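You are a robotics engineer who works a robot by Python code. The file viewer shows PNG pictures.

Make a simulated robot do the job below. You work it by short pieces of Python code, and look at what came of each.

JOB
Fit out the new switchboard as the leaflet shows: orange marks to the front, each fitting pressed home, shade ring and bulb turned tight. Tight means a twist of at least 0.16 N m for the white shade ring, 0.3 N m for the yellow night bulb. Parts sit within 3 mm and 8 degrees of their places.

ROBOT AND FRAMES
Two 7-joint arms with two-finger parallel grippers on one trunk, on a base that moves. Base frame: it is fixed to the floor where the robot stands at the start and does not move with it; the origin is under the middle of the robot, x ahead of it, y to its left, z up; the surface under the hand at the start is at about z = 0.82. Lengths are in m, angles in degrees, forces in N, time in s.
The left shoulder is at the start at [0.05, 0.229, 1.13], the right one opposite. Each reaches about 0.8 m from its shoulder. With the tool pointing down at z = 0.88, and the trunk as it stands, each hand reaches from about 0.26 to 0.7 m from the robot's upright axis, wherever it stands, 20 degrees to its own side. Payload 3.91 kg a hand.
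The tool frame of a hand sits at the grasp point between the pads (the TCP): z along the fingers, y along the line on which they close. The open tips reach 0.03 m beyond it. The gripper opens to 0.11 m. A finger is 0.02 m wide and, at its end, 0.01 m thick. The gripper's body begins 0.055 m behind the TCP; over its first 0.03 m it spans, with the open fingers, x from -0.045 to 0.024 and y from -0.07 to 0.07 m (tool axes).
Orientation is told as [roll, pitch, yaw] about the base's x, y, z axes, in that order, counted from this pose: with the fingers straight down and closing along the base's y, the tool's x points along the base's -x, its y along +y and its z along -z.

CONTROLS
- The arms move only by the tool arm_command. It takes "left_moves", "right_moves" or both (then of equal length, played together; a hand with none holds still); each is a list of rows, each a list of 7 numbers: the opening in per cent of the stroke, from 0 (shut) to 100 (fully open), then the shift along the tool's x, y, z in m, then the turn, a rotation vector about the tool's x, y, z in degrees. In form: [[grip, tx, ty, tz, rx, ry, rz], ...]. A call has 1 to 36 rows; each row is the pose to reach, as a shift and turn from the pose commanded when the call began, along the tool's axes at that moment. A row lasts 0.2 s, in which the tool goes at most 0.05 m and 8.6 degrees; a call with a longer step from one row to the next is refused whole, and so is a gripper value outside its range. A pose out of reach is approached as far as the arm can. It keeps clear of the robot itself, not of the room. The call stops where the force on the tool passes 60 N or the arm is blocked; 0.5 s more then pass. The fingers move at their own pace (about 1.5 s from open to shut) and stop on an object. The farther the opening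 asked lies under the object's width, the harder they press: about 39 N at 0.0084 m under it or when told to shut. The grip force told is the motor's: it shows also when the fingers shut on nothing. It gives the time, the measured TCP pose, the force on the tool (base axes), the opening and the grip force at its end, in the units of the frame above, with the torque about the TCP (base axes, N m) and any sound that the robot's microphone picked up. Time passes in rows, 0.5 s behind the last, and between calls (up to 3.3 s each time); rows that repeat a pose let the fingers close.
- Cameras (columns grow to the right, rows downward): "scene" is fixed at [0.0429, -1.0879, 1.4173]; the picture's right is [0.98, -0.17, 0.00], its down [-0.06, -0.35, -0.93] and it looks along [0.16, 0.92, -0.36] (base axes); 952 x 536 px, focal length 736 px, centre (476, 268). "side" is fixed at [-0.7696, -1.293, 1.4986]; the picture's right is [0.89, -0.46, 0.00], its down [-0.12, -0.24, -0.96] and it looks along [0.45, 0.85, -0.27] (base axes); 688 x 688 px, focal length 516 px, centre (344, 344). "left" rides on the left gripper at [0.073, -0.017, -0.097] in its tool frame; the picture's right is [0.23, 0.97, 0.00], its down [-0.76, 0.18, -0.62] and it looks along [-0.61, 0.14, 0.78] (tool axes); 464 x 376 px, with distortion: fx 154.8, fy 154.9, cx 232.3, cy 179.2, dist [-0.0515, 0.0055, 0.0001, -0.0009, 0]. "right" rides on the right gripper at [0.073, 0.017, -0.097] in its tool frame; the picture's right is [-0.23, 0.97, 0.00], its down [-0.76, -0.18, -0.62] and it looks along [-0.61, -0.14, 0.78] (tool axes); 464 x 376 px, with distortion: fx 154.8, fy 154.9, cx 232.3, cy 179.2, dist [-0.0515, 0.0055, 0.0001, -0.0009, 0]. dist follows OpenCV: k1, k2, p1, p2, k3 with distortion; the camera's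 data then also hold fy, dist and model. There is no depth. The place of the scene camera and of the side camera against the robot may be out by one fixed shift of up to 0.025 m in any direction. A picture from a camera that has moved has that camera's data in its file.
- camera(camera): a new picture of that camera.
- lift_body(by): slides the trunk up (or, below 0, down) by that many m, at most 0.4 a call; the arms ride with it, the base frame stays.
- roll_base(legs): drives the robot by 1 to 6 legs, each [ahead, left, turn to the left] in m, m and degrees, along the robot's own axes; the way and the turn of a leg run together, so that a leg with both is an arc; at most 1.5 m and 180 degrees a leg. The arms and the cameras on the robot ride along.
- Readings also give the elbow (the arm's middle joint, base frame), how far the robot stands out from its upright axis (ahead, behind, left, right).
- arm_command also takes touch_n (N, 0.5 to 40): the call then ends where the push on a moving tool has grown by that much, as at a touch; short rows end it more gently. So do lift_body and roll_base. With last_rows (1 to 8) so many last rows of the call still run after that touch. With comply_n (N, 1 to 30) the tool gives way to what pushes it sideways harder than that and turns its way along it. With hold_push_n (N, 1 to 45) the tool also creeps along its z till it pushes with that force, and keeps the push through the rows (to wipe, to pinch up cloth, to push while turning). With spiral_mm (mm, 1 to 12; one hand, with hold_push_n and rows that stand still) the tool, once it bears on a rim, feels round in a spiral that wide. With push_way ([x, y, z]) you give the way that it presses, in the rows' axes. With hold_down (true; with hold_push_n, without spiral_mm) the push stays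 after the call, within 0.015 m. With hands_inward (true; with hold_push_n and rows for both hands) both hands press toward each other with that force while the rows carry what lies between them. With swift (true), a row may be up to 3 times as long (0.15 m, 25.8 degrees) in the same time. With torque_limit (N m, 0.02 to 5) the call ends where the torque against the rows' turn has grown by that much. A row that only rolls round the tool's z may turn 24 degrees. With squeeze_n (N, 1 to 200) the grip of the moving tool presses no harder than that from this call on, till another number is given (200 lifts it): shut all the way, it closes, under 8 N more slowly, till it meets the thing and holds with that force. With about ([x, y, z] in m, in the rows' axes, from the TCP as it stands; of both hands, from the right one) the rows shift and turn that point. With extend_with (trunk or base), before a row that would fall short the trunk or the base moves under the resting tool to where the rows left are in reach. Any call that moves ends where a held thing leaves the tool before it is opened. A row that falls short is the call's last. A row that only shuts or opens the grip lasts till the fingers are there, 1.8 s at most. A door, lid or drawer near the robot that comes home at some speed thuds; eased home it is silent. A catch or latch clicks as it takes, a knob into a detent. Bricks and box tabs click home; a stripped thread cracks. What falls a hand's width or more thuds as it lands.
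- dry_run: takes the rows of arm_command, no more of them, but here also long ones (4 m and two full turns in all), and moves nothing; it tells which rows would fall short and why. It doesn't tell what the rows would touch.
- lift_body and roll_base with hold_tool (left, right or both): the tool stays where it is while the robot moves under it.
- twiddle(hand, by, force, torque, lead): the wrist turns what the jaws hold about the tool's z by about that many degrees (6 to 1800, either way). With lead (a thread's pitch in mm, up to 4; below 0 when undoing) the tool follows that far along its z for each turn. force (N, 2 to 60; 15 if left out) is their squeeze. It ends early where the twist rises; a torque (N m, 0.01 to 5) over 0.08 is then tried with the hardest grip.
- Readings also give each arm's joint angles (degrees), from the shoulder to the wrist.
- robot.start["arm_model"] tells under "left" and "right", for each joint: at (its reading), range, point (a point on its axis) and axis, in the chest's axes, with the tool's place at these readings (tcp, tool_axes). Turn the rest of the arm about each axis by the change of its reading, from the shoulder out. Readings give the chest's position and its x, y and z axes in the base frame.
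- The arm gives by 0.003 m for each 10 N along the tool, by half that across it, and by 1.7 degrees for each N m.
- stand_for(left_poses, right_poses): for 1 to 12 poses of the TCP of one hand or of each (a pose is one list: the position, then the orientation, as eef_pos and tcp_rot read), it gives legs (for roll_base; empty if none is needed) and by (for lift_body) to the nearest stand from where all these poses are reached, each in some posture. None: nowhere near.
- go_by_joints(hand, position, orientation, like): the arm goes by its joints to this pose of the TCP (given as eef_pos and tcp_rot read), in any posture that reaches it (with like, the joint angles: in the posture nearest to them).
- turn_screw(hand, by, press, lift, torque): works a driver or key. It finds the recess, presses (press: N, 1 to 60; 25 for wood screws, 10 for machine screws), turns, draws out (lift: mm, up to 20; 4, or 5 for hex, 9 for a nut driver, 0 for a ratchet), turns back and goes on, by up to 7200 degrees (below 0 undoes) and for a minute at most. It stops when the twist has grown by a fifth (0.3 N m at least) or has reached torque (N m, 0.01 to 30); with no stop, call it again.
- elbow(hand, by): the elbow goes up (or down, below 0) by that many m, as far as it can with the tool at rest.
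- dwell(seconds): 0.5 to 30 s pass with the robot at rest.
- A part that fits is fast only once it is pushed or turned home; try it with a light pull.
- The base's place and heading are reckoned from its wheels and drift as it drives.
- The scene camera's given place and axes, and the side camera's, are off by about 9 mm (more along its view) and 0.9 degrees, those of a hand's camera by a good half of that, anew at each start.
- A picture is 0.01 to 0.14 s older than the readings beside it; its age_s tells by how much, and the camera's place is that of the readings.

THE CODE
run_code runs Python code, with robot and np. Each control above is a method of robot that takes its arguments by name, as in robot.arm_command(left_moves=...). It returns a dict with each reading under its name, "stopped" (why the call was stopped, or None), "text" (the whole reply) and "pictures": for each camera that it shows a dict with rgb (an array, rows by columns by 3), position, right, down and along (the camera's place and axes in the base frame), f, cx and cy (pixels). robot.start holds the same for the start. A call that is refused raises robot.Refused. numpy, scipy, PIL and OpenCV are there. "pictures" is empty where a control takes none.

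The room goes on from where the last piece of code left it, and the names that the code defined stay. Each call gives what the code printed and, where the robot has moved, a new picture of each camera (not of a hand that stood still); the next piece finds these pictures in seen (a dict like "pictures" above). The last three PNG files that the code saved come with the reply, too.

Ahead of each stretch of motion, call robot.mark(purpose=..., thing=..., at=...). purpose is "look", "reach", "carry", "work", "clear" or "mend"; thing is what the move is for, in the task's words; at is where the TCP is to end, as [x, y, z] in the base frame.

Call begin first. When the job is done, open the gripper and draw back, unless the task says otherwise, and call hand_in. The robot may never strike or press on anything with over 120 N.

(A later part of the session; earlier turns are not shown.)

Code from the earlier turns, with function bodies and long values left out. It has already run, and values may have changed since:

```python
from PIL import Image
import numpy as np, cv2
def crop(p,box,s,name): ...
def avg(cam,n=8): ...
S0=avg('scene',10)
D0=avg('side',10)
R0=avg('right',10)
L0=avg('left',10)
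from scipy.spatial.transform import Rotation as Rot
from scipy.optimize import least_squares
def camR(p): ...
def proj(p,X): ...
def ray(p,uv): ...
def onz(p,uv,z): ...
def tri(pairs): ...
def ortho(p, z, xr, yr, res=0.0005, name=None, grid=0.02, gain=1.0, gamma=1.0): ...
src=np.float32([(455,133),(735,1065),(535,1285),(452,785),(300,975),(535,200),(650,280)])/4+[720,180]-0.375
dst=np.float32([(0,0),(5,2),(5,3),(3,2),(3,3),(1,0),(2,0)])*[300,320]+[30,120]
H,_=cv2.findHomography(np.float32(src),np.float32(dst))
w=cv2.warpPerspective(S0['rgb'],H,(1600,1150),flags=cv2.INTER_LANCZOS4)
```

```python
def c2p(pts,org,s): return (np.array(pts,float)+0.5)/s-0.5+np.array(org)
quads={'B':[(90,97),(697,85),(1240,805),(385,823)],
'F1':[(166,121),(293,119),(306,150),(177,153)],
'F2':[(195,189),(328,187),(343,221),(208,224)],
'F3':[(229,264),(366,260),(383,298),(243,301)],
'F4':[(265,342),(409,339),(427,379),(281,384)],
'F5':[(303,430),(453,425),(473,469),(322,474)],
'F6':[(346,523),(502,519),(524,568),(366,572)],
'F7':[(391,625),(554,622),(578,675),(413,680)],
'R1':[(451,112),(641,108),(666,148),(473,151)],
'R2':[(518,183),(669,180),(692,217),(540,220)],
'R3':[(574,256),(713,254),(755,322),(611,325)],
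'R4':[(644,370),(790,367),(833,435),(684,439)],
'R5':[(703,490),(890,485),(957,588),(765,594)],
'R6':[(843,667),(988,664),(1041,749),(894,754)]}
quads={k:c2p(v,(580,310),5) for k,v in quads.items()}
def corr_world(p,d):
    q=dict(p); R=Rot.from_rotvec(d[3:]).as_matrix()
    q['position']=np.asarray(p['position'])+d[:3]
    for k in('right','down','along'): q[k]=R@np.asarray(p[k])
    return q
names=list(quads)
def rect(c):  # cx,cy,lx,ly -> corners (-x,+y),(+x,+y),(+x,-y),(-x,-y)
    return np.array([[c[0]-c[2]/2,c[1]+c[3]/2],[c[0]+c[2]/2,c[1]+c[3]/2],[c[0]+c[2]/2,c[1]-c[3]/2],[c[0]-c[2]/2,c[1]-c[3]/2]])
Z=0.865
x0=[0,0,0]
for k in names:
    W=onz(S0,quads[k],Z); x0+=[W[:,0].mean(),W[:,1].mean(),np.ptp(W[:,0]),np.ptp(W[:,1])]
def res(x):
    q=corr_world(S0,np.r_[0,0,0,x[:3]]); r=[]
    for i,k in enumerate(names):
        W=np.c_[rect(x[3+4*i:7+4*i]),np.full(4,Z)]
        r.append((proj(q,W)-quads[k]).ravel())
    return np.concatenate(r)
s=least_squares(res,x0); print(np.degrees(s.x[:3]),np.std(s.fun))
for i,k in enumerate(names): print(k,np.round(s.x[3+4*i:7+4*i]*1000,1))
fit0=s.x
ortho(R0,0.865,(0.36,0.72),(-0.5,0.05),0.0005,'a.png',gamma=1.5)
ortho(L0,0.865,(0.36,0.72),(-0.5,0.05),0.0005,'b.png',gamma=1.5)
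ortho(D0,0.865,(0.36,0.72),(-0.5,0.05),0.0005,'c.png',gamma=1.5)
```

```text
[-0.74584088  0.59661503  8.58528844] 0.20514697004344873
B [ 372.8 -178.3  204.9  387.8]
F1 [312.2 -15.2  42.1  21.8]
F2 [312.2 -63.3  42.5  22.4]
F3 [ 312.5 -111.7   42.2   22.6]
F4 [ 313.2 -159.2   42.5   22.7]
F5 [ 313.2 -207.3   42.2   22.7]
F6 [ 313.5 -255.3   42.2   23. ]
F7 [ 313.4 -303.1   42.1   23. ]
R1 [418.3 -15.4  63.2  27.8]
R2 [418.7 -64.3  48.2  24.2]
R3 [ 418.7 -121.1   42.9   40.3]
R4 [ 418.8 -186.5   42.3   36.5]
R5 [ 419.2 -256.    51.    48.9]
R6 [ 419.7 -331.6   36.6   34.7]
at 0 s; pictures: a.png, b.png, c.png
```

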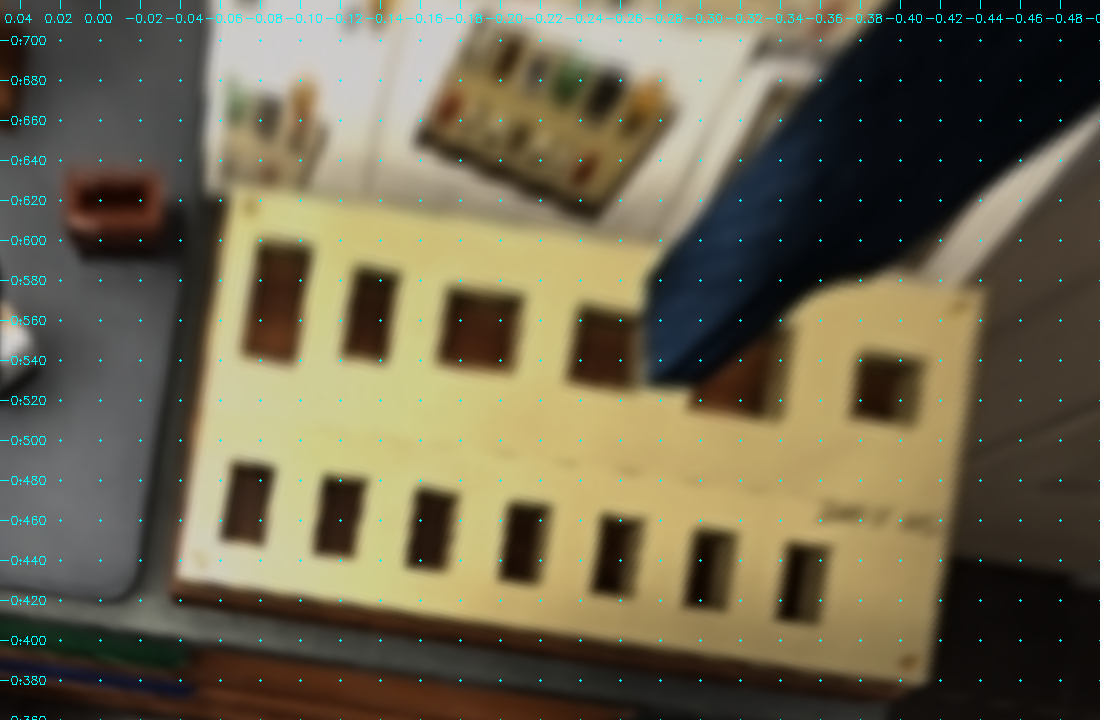

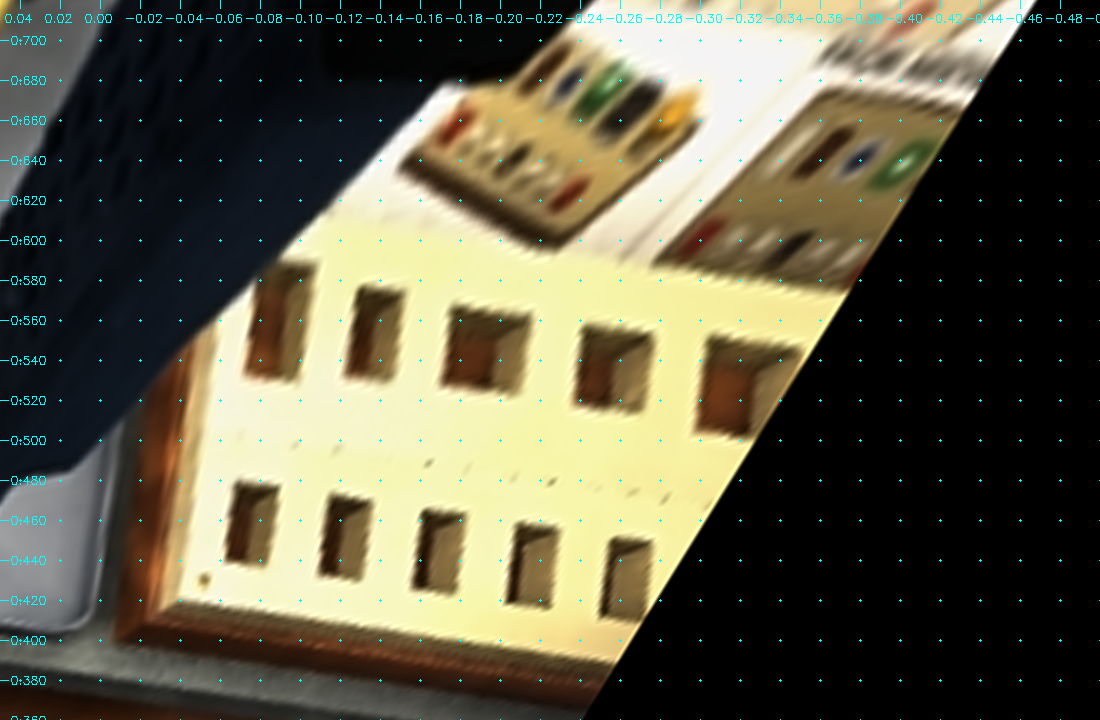

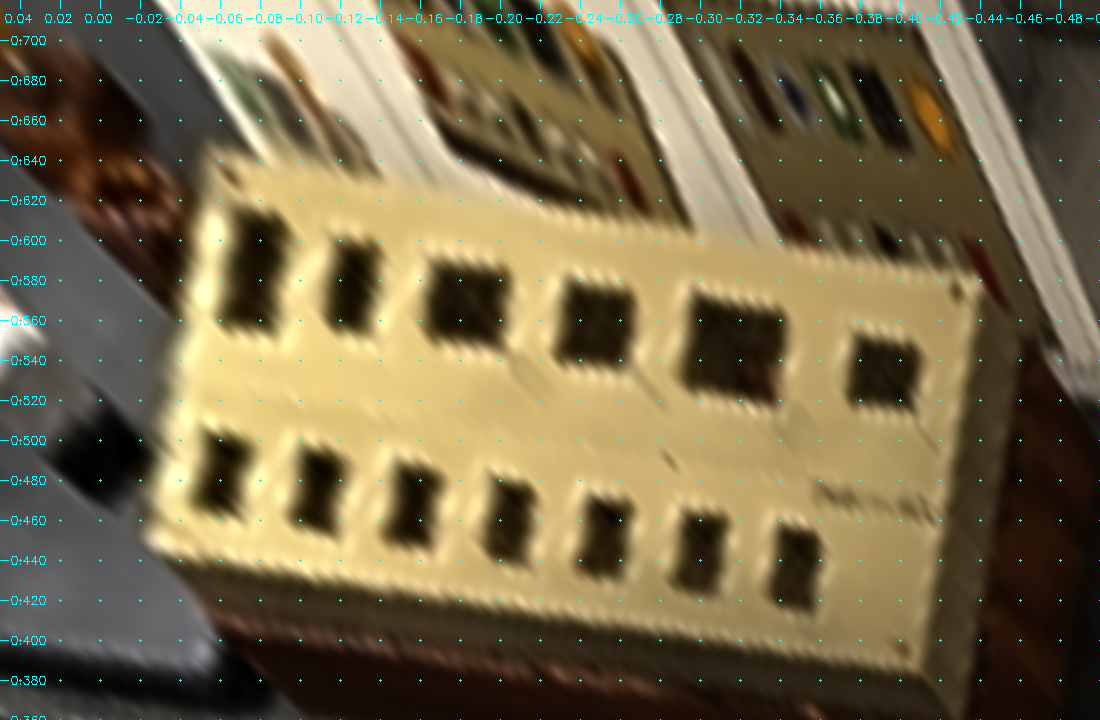

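```python
R_DOWN=np.array([[-1,0,0],[0,1,0],[0,0,-1.]])
def rpy2R(r): return Rot.from_euler('xyz',r,degrees=True).as_matrix()@R_DOWN
def R2rpy(R): return Rot.from_matrix(R@R_DOWN.T).as_euler('xyz',degrees=True)
st=robot.start
for h,p in(('left',L0),('right',R0)):
    R=rpy2R(st[h+'_tcp_rot']); t=np.array(st[h+'_eef_pos'])
    print(h,st[h+'_eef_pos'],st[h+'_tcp_rot'],R.T@(p['position']-t), np.round(camR(p)@R,4))
def overlay(p,segs,box,s,name,gamma=1.0,pts=None):
    src=p['rgb']
    if gamma!=1: src=(255*(src/255.)**gamma).astype(np.uint8)
    im=np.array(Image.fromarray(src).crop(box).resize((int((box[2]-box[0])*s),int((box[3]-box[1])*s)),Image.BICUBIC))
    for sg in segs:
        sg=np.asarray(sg); P_=np.concatenate([np.linspace(sg[i],sg[i+1],6) for i in range(len(sg)-1)])
        uv=(proj(p,P_)-box[:2]+0.5)*s-0.5
        cv2.polylines(im,[np.round(uv*16).astype(np.int32)],False,(255,0,255),1,cv2.LINE_AA,4)
    if pts is not None:
        for q in pts:
            uv=(np.asarray(q)-box[:2]+0.5)*s-0.5; cv2.circle(im,tuple(np.round(uv).astype(int)),2,(0,255,0),-1)
    if name: Image.fromarray(im).save(name)
    return im
def fingersegs(t,R,w):
    out=[]
    for sg in(1,-1):
        a=np.array([[-.01,sg*w/2,-0.0],[-.01,sg*w/2,.03],[.01,sg*w/2,.03],[.01,sg*w/2,0.0],[.01,sg*w/2,.03],[.01,sg*(w/2+.01),.03],[.01,sg*(w/2+.01),0.0]])
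        out.append(t+a@R.T)
    return out
for h,p,n in(('left',L0,'a.png'),('right',R0,'b.png')):
    R=rpy2R(st[h+'_tcp_rot']); t=np.array(st[h+'_eef_pos'])
    overlay(p,fingersegs(t,R,0.11),(80,110,380,250),5,n,gamma=0.6)
crop(S0,(440,40,580,160),8,'c.png')
```

```text
left [0.3285, 0.2563, 1.1463] [0.0, 0.1, 0.0] [ 0.07356849 -0.0181     -0.09647175] [[ 2.267e-01  9.740e-01 -8.000e-04]
 [-7.606e-01  1.765e-01 -6.247e-01]
 [-6.083e-01  1.422e-01  7.809e-01]]
right [0.4106, -0.0732, 1.1473] [0.1, 0.0, -0.1] [ 0.07442711  0.01563922 -0.09687285] [[-2.263e-01  9.741e-01 -5.000e-04]
 [-7.606e-01 -1.771e-01 -6.246e-01]
 [-6.085e-01 -1.410e-01  7.810e-01]]
at 0 s; pictures: a.png, b.png, c.png
```

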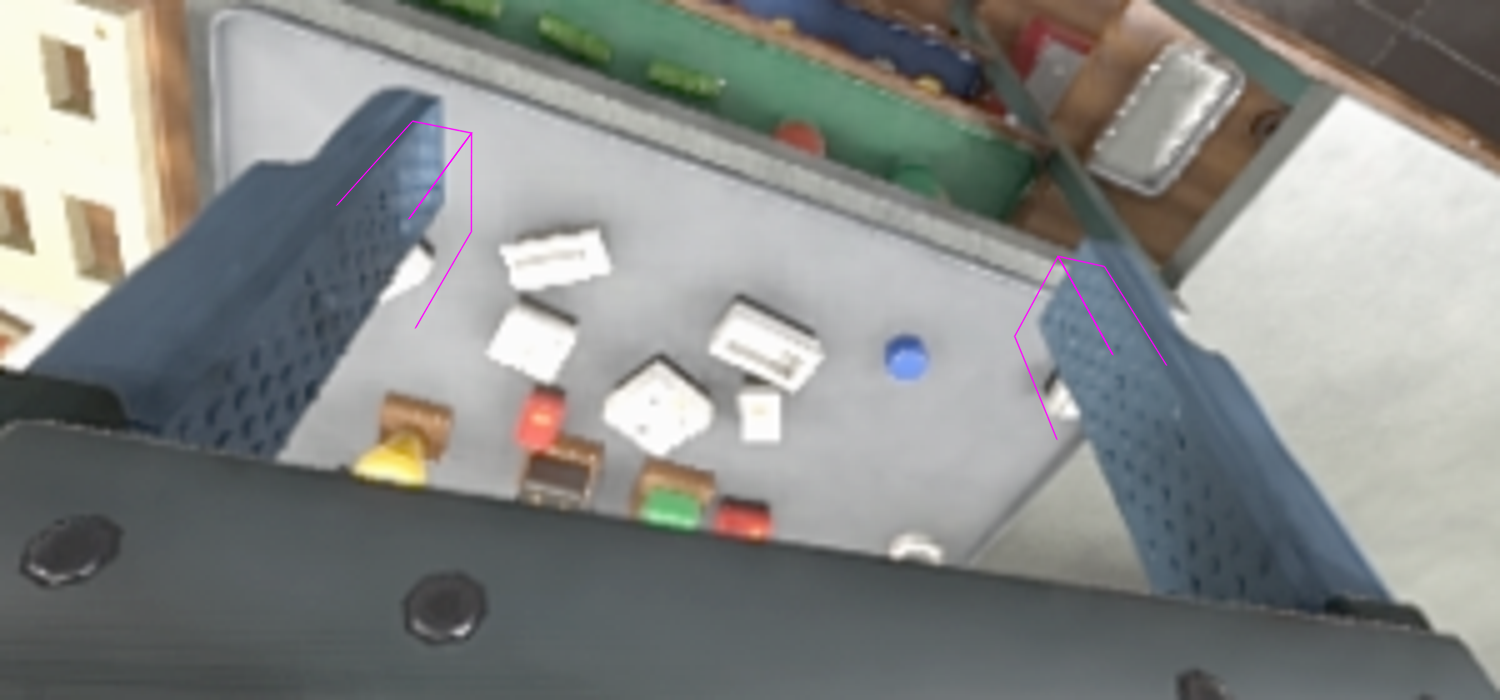

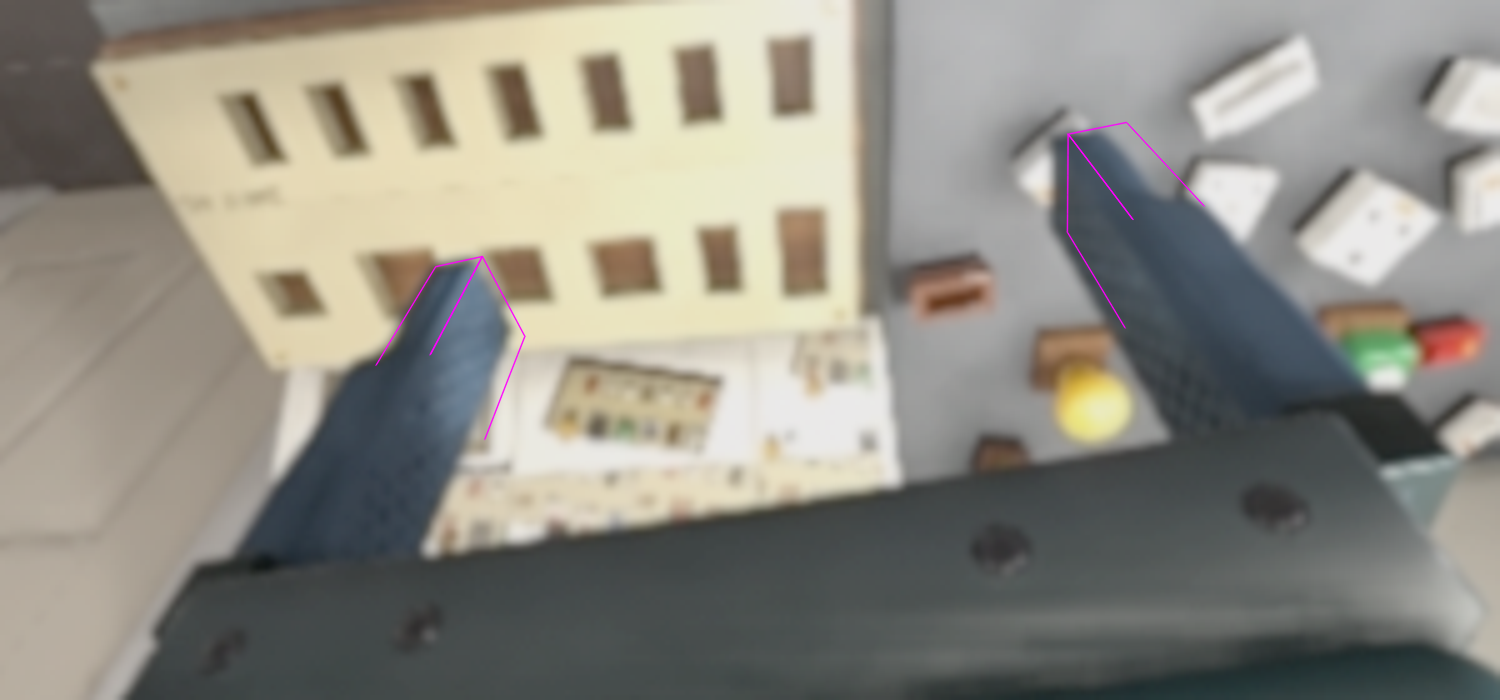

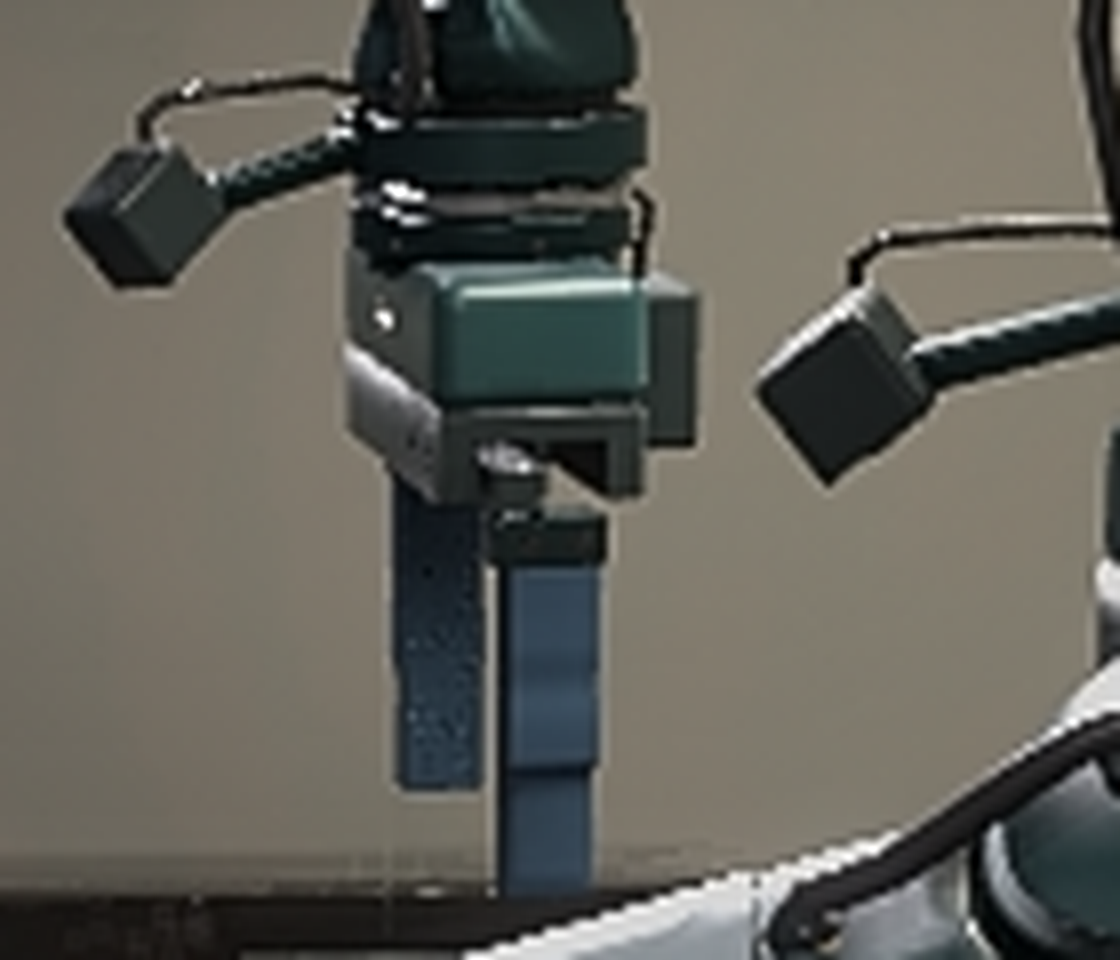

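```python
from scipy.ndimage import map_coordinates, gaussian_filter1d
def corr_cam(p,d):   # d in the camera's own frame
    Rc=camR(p); q=dict(p)
    q['position']=np.asarray(p['position'])+Rc.T@d[:3]
    Rn=Rot.from_rotvec(d[3:6]).as_matrix()@Rc
    q['right'],q['down'],q['along']=Rn
    return q
def Rz(a): 
    a=np.radians(a); return np.array([[np.cos(a),-np.sin(a),0],[np.sin(a),np.cos(a),0],[0,0,1]])
def gray(p):
    src=p.get('f32',p['rgb']).astype(np.float32); return src.mean(2)
def edge_meas(p,G,A,B,n=3,rng=2.5,sign=0,mn=6,margin=0.2):
    # measure picture edge near projected 3D segment A-B; returns (frac, uv, normal, strength)
    out=[]
    for f in (np.linspace(margin,1-margin,n) if n>1 else [0.5]):
        X=A+(B-A)*f; u=proj(p,X); d=proj(p,X+(B-A)*0.01)-u; d/=np.linalg.norm(d); nr=np.array([d[1],-d[0]])
        if not(4<u[0]<G.shape[1]-5 and 4<u[1]<G.shape[0]-5): continue
        s=np.arange(-rng-1.5,rng+1.51,0.1); pr=0
        for o in(-0.7,0,0.7):
            q=u+o*d+s[:,None]*nr; pr=pr+map_coordinates(G,[q[:,1],q[:,0]],order=1)/3
        g=gaussian_filter1d(pr,5,order=1,mode='nearest')*10
        g=g*sign if sign else np.abs(g)
        m=np.abs(s)<=rng; i=np.argmax(np.where(m,g,-1e9))
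        if g[i]<mn or abs(s[i])>rng-0.15: continue
        w=np.clip(g-0.6*g[i],0,None); lo=i; hi=i
        while lo>0 and w[lo-1]>0: lo-=1
        while hi<len(s)-1 and w[hi+1]>0: hi+=1
        c=(w[lo:hi+1]*s[lo:hi+1]).sum()/w[lo:hi+1].sum()
        out.append((f,u+c*nr,nr,g[i]))
    return out
# board layout in its own frame, from the scene fit
lay0=fit0[3:].reshape(-1,4).copy(); lay0[:,:2]-=lay0[0,:2].copy()
print(np.round(lay0*1000,1))
def board_quad(b,lay,i):
    return np.c_[rect(lay[i]),np.zeros(4)]@Rz(b[3]).T+b[:3]
# initial board pose for each camera by hand picks in the ortho views (hole centres)
def o2w(c,r): return np.array([0.72-r*0.0005,0.05-c*0.0005,0.865])
picks={'right':(R0,{'F1':(247,503),'F4':(525,542),'F7':(802,583),'R1':(277,301),'R3':(480,330),'R6':(887,389)}),
'left':(L0,{'F1':(252,524),'F4':(533,565),'R2':(375,334),'R3':(486,350),'R4':(615,369)}),
'side':(D0,{'F1':(222,474),'F4':(509,521),'F7':(795,567),'R1':(257,272),'R3':(468,302),'R6':(883,375)})}
pts0=[]
for c,(p,d) in picks.items():
    for k,v in d.items(): pts0.append((c,names.index(k),proj(p,o2w(*v))))
PIC={'scene':S0,'side':D0,'left':L0,'right':R0}
TOOL0={h:(np.array(st[h+'_eef_pos']),rpy2R(st[h+'_tcp_rot'])) for h in('left','right')}
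fing={'left':c2p([(442,97),(444,203),(1083,241),(1040,318)],(80,110),5),'right':c2p([(473,258),(512,335),(1056,137),(1052,222)],(80,110),5)}
def unpack(x):
    return dict(scene=x[0:6],side=x[6:12],left=x[12:18],right=x[18:24],shift=x[24:27],b=x[27:31],sc=x[31],fg=x[32:34])
def cams(u):
    o={}
    for c in('scene','side'):
        o[c]=corr_cam(PIC[c],u[c]); o[c]['position']=o[c]['position']+u['shift']
    for c in('left','right'): o[c]=corr_cam(PIC[c],u[c])
    return o
def res(x):
    u=unpack(x); C=cams(u); r=[]; lay=lay0*u['sc']
    for i,k in enumerate(names): r.append((proj(C['scene'],board_quad(u['b'],lay,i))-quads[k]).ravel()/0.4)
    for c,i,uv in pts0: r.append((proj(C[c],board_quad(u['b'],lay,i).mean(0))-uv)/0.3)
    for h in fing:
        t,R=TOOL0[h]; hw,zt=u['fg']
        F=np.array([[hw,-.055,zt],[-hw,-.055,zt],[hw,.055,zt],[-hw,.055,zt]])
        r.append((proj(C[h],t+F@R.T)-fing[h]).ravel()/1.0)
    for c in('scene','side'): r+= [u[c][:3]/0.007,u[c][3:]/np.radians(0.7)]
    for c in('left','right'): r+= [u[c][:3]/0.004,u[c][3:]/np.radians(0.4)]
    r+=[u['shift']/0.012,(u['fg']-[0.01,0.03])/0.001]
    return np.concatenate(r)
x0=np.zeros(34); x0[27:31]=[0.5,-0.24,0.865,-8]; x0[31]=1; x0[32:]=[.01,.03]
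s=least_squares(res,x0,x_scale='jac'); u=unpack(s.x); print(np.std(s.fun))
cov=np.linalg.inv(s.jac.T@s.jac); sd=unpack(np.sqrt(np.diag(cov)))
for k in u: print(k,np.round(u[k],4),np.round(sd[k],4))
C=cams(u)
ortho(C['right'],0.845,(0.38,0.90),(-0.06,0.6),0.0005,'a.png',gamma=1.2)
ortho(C['left'],0.845,(0.38,0.90),(-0.06,0.6),0.0005,'b.png',gamma=1.2)
ortho(C['scene'],0.845,(0.38,0.90),(-0.06,0.6),0.0005,'c.png',gamma=1.0)
```

```text
[[   0.     0.   204.9  387.8]
 [ -60.6  163.1   42.1   21.8]
 [ -60.6  115.    42.5   22.4]
 [ -60.2   66.6   42.2   22.6]
 [ -59.6   19.1   42.5   22.7]
 [ -59.5  -29.1   42.2   22.7]
 [ -59.2  -77.    42.2   23. ]
 [ -59.3 -124.9   42.1   23. ]
 [  45.6  162.8   63.2   27.8]
 [  45.9  114.    48.2   24.2]
 [  45.9   57.2   42.9   40.3]
 [  46.    -8.2   42.3   36.5]
 [  46.4  -77.7   51.    48.9]
 [  46.9 -153.4   36.6   34.7]]
0.5617189347207925
scene [ 0.0036  0.0024  0.0086  0.0141  0.0038 -0.0081] [0.0056 0.0054 0.0051 0.001  0.0035 0.0019]
side [-0.0014 -0.0014 -0.0049  0.0054  0.0002  0.009 ] [0.0061 0.006  0.0058 0.0031 0.0043 0.0052]
left [0.0001 0.0013 0.0115 0.0111 0.0012 0.0048] [0.0007 0.0009 0.0012 0.0044 0.0033 0.0031]
right [ 0.0021  0.0006 -0.0007 -0.0004 -0.0005 -0.0022] [0.001  0.0011 0.0014 0.0049 0.0048 0.0035]
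shift [ 0.0045  0.0094 -0.008 ] [0.0067 0.008  0.0058]
b [ 0.5048 -0.2381  0.8624 -8.5444] [0.0019 0.002  0.0027 0.2107]
sc 0.9804 0.0057
fg [0.0093 0.0295] [0.0003 0.0009]
at 0 s; pictures: a.png, b.png, c.png
```

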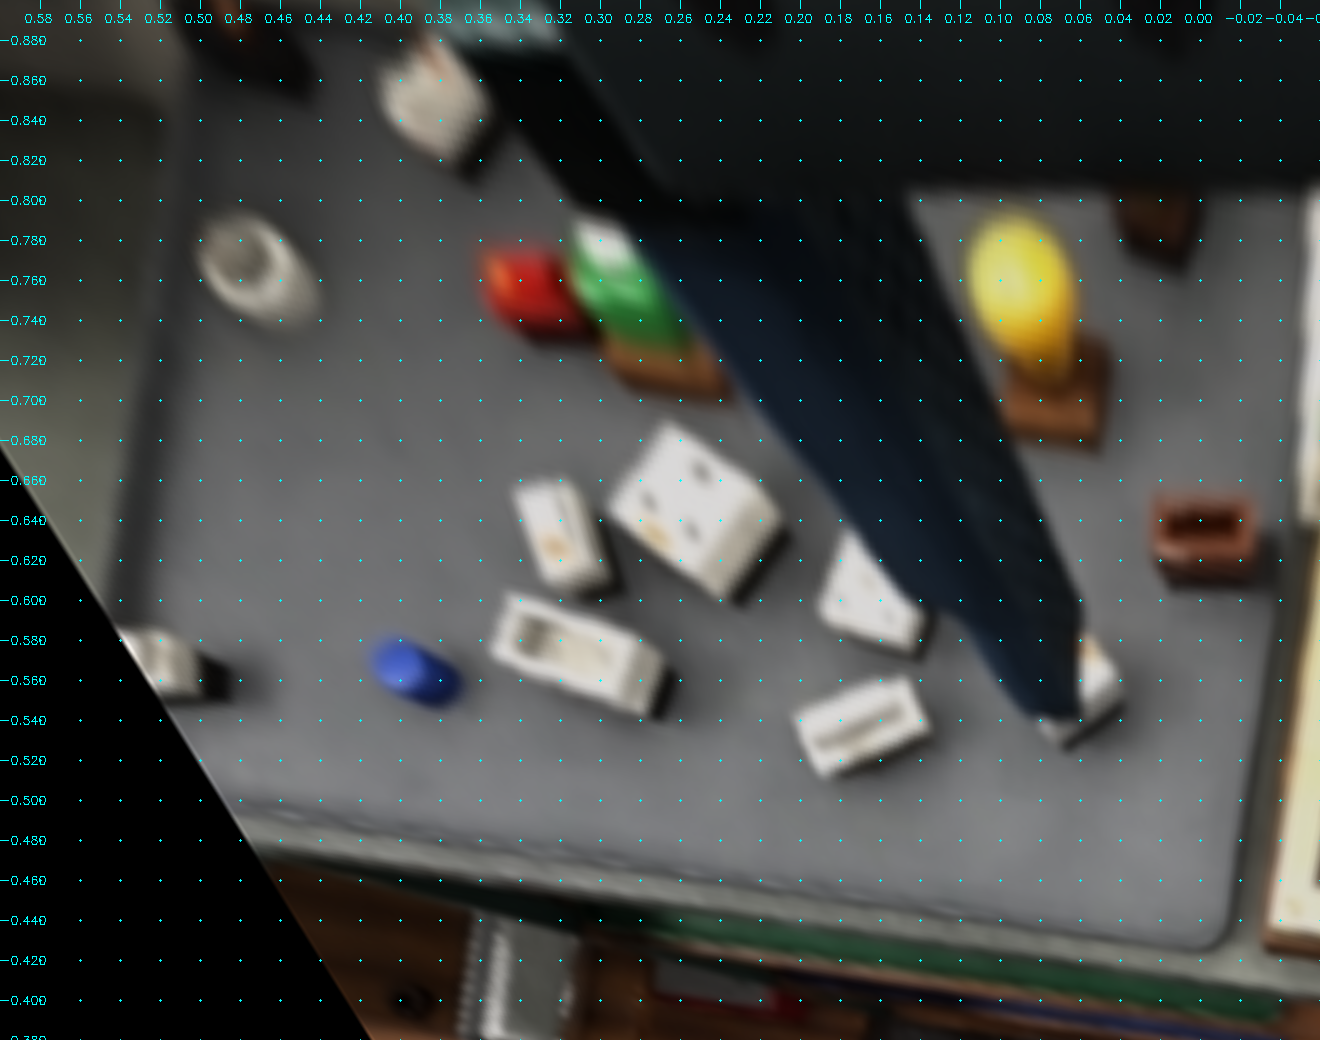

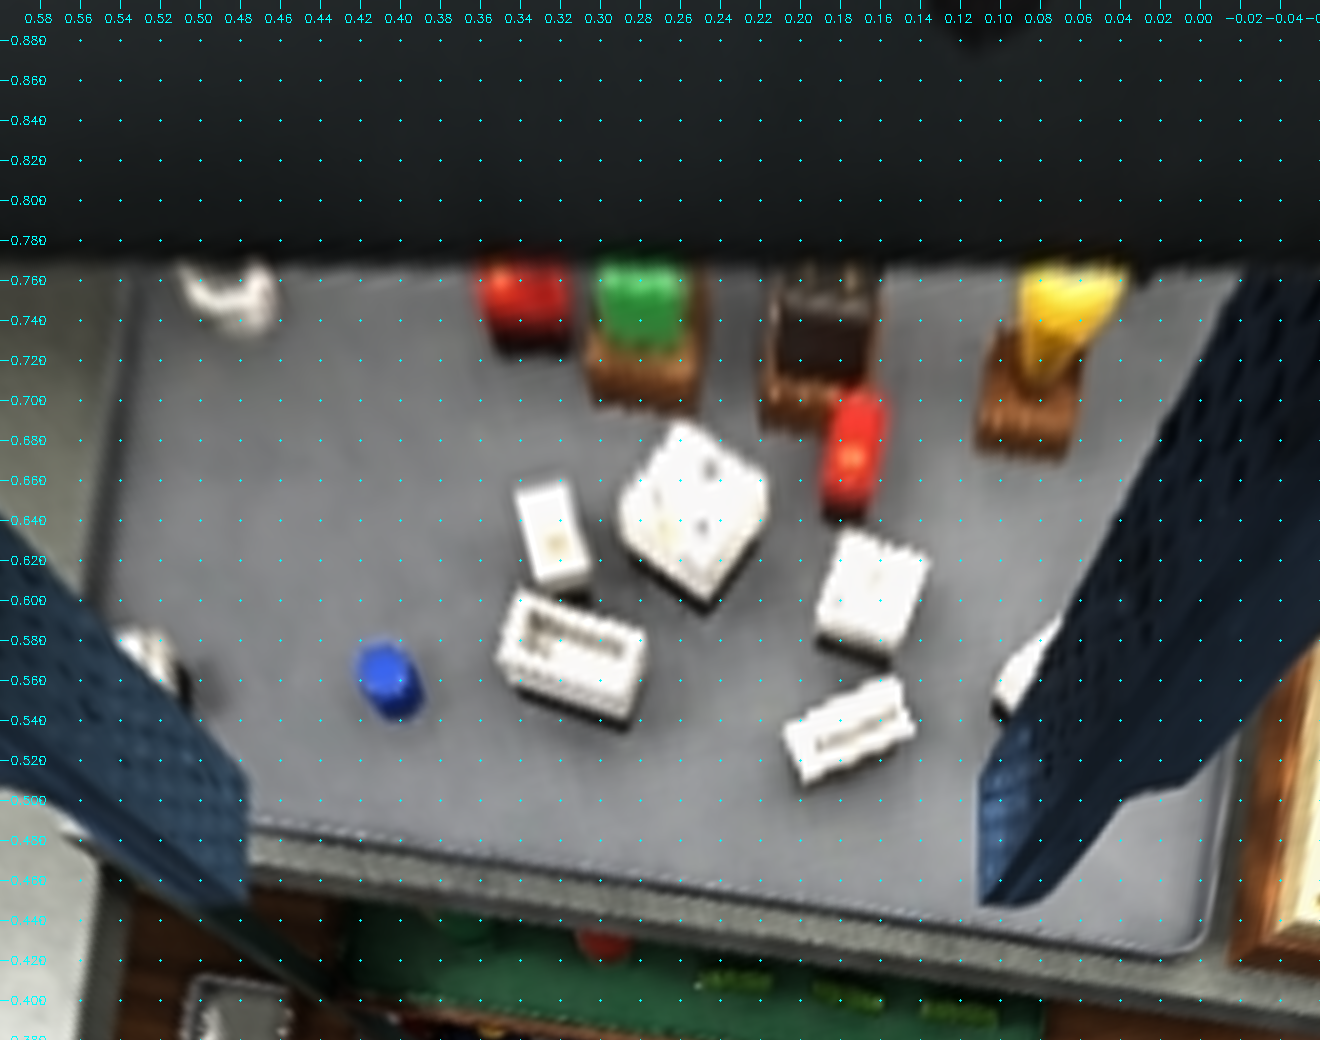

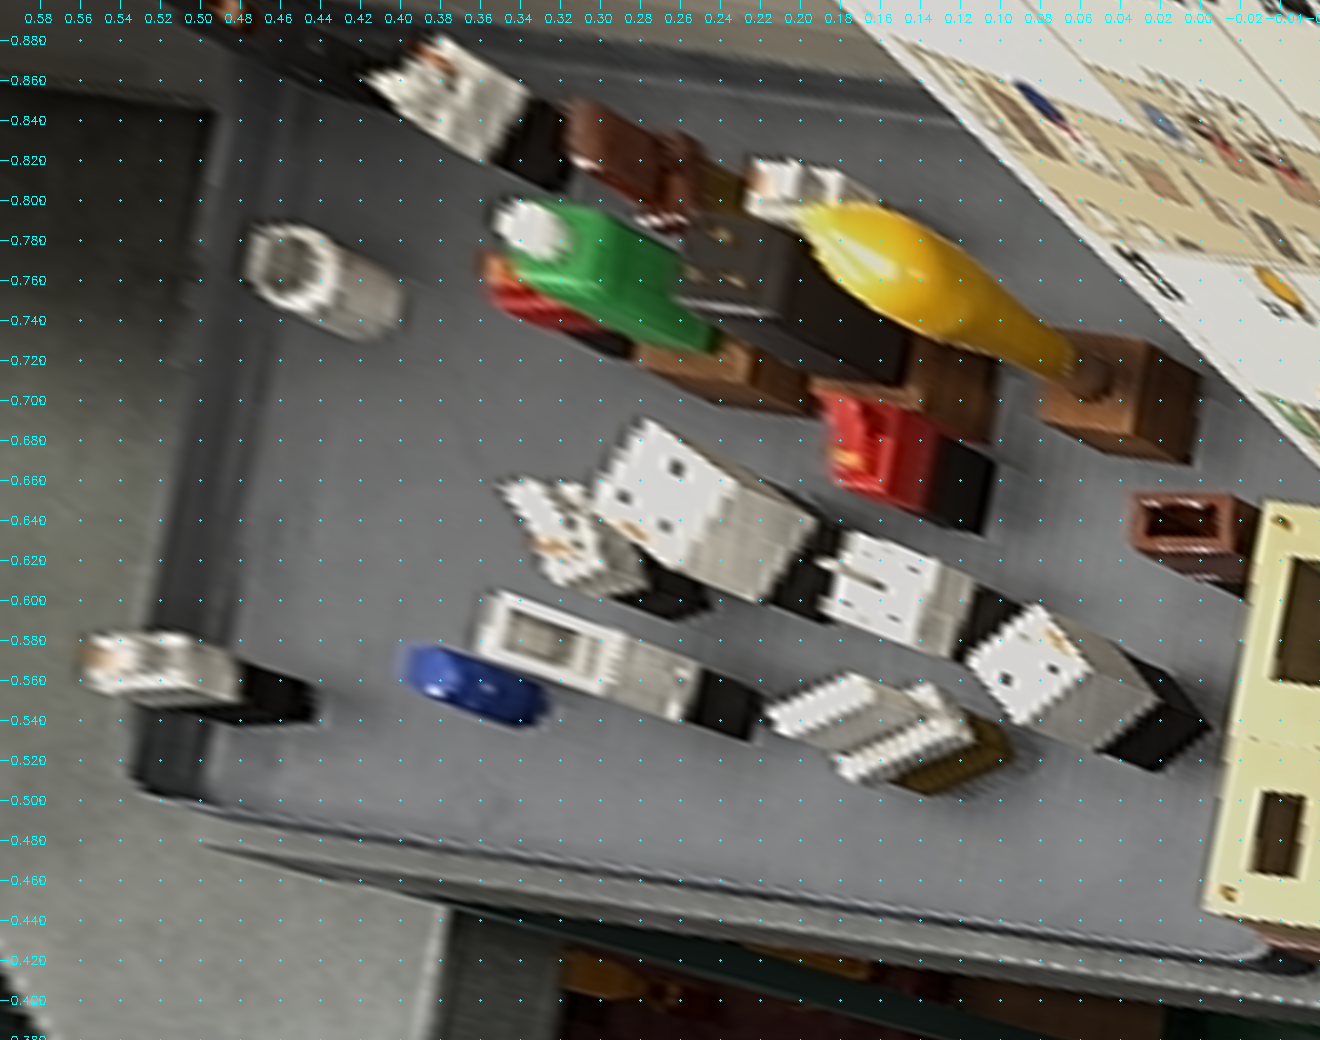

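```python
crop(D0,(290,380,560,688),4,'a.png')
crop(L0,(90,0,290,80),6,'b.png')
crop(S0,(380,140,952,536),2.6,'c.png')
TA=-8.54
def tab(X): return np.asarray(X)@Rz(TA)   # to table frame
for nm,c,uv,z in [('toeR','side',(408,660),0.02),('toeL','side',(369,598),0.02),('heelR','side',(354,670),0.0),('rack leg','side',(533,690),0.0),
                ('tabcornerFR','side',(563,460),0.82),('tabcornerBR','side',(681,437),0.82),('tabFR','scene',(640,524),0.82),('tabFL','scene',(541,234),0.82)]:
    X=onz(C[c],uv,z); print(nm,np.round(X,3),np.round(tab(X),3))
print(tri([(C['right'],(196,26)),(C['left'],(140,15))]))
print(tri([(C['right'],(275,5)),(C['left'],(213,33))]))
```

```text
toeR [ 0.061 -0.177  0.02 ] [ 0.086 -0.166  0.02 ]
toeL [0.084 0.122 0.02 ] [0.065 0.133 0.02 ]
heelR [-0.109 -0.113  0.   ] [-0.091 -0.128  0.   ]
rack leg [ 0.363 -0.434  0.   ] [ 0.423 -0.375  0.   ]
tabcornerFR [ 0.339 -0.446  0.82 ] [ 0.402 -0.391  0.82 ]
tabcornerBR [ 0.772 -0.505  0.82 ] [ 0.839 -0.384  0.82 ]
tabFR [ 0.349 -0.441  0.82 ] [ 0.41  -0.384  0.82 ]
tabFL [0.496 0.564 0.82 ] [0.406 0.632 0.82 ]
(array([ 0.19515306, -0.1718232 ,  0.3446828 ]), [array([1.5, 2.7]), array([-1.2, -3.4])])
(array([0.20471753, 0.14532518, 0.40805183]), [array([-0.1, -0.3]), array([0. , 0.3])])
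at 0 s; pictures: a.png, b.png, c.png
```

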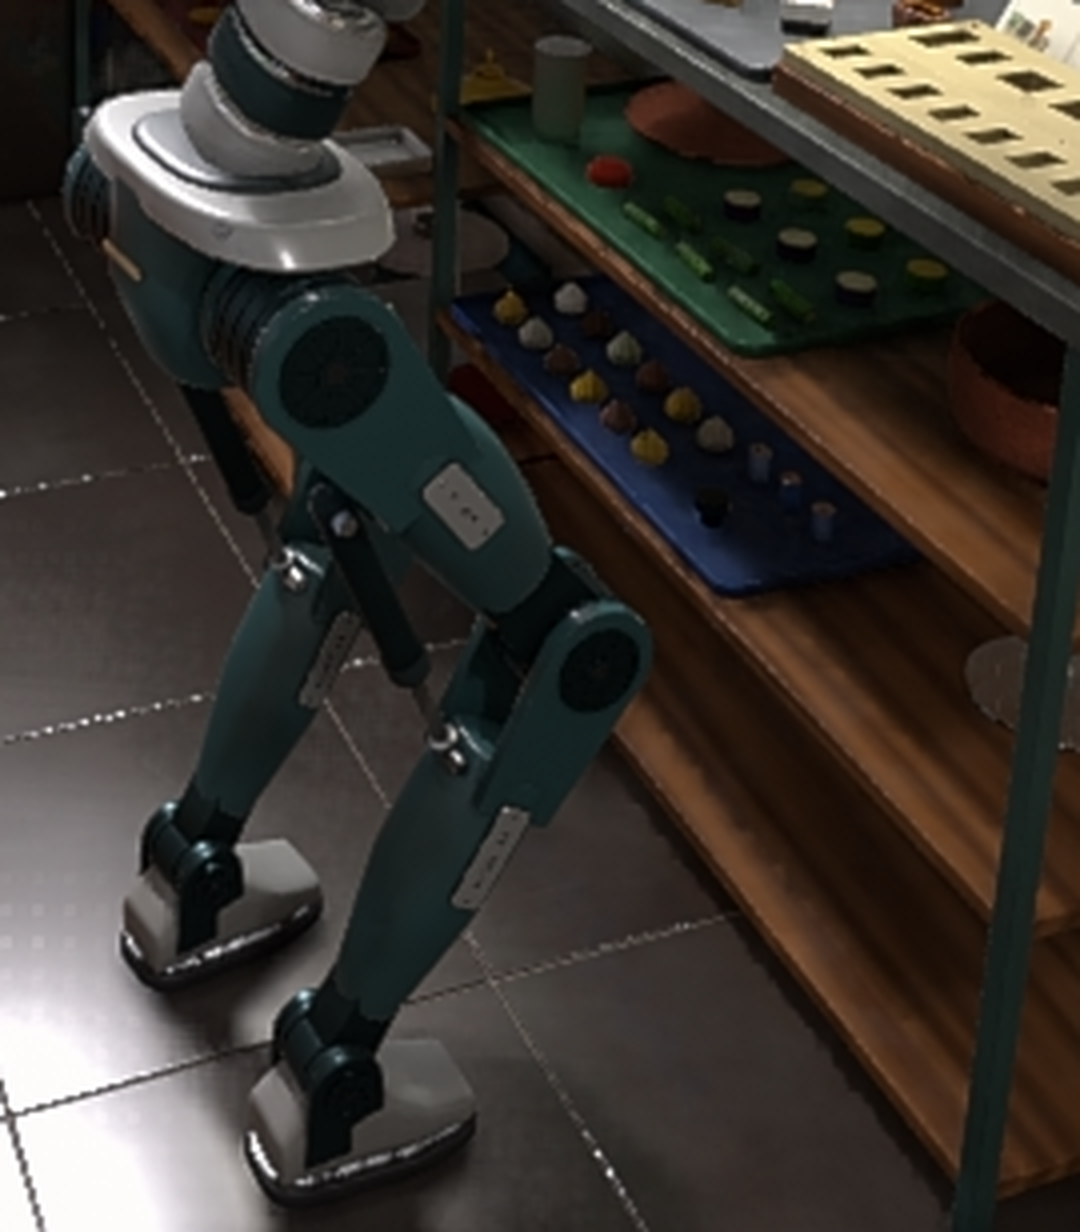

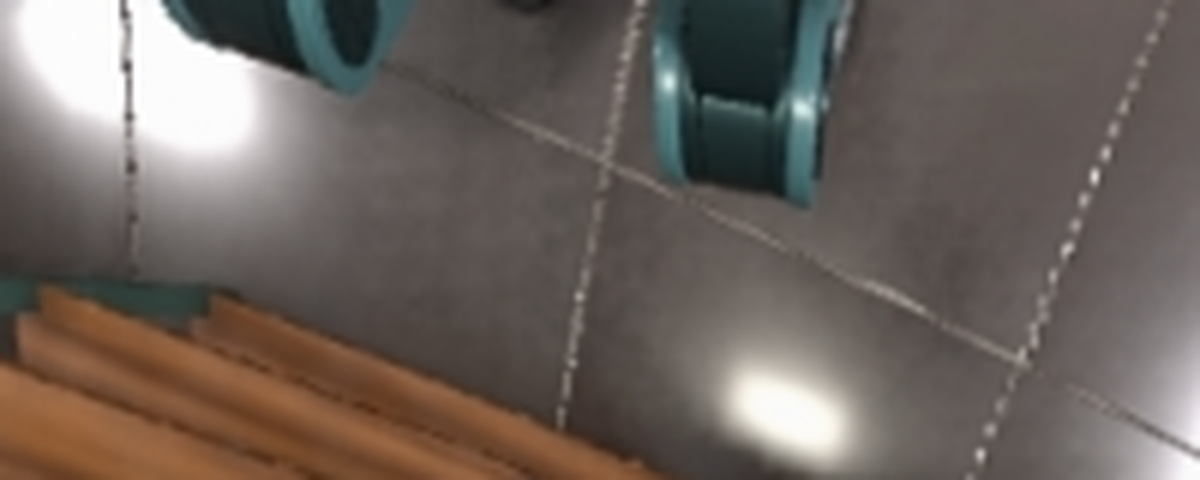

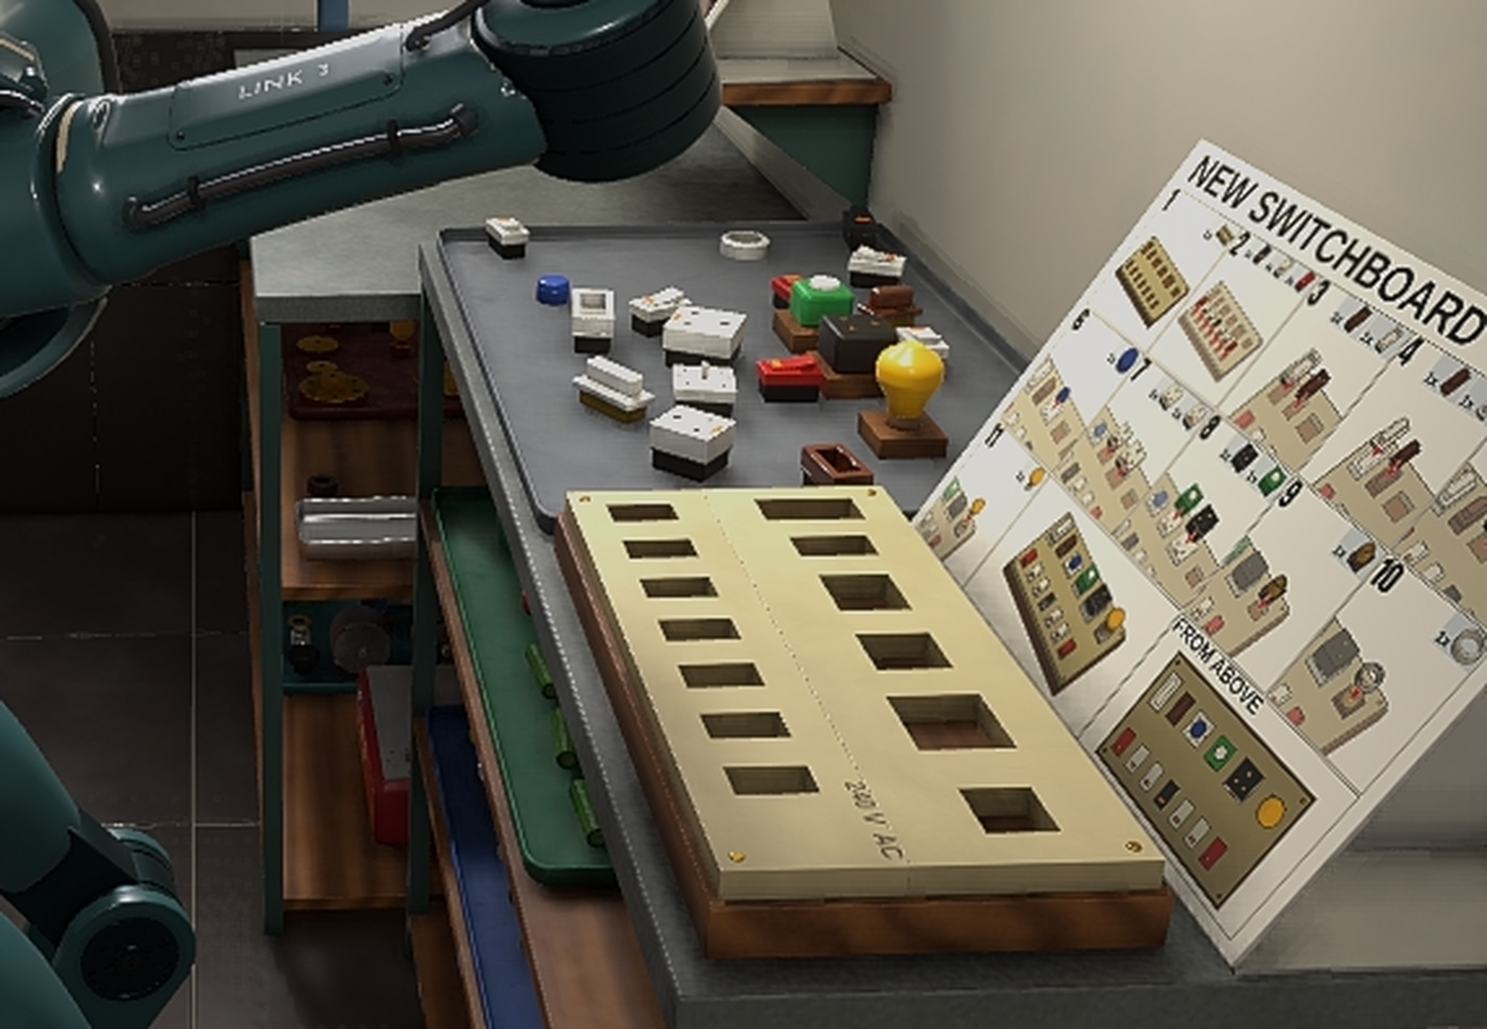

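```python
crop(S0,(655,210,755,300),14,'a.png')
crop(S0,(560,215,680,335),11,'b.png')
crop(D0,(560,400,688,688),4.5,'c.png')
for nm,c,uv,z in [('rack2 leg','scene',(485,499),0.0),('rack1 leg','scene',(541,500),0.0),('rack2 corner','scene',(478,253),0.70),('tray back rim','scene',(718,226),0.835),('tray back rim','scene',(775,279),0.835),('tab back','scene',(950,466),0.82),('leaflet BR','scene',(855,513),0.82)]:
    X=onz(C[c],uv,z); print(nm,np.round(X,3),np.round(tab(X),3))
print('leaflet TL',tri([(C['scene'],(842.3,193.5)),(C['side'],(577.5,320.5))]))
print('wall shelf',tri([(C['scene'],(722,172)),(C['right'],(464,190))]))
```

```text
rack2 leg [0.366 0.627 0.   ] [0.269 0.674 0.   ]
rack1 leg [0.523 0.593 0.   ] [0.429 0.664 0.   ]
rack2 corner [0.378 0.781 0.7  ] [0.258 0.829 0.7  ]
tray back rim [0.918 0.495 0.835] [0.835 0.626 0.835]
tray back rim [0.872 0.163 0.835] [0.838 0.291 0.835]
tab back [ 0.774 -0.412  0.82 ] [ 0.827 -0.292  0.82 ]
leaflet BR [ 0.6   -0.469  0.82 ] [ 0.663 -0.374  0.82 ]
leaflet TL (array([ 0.81182738, -0.06862362,  1.07972158]), [array([-0.,  0.]), array([-0., -0.])])
wall shelf (array([1.03349698, 0.83009605, 0.84052962]), [array([-21.9,  13.2]), array([-2.2, 15.5])])
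at 0 s; pictures: a.png, b.png, c.png
```

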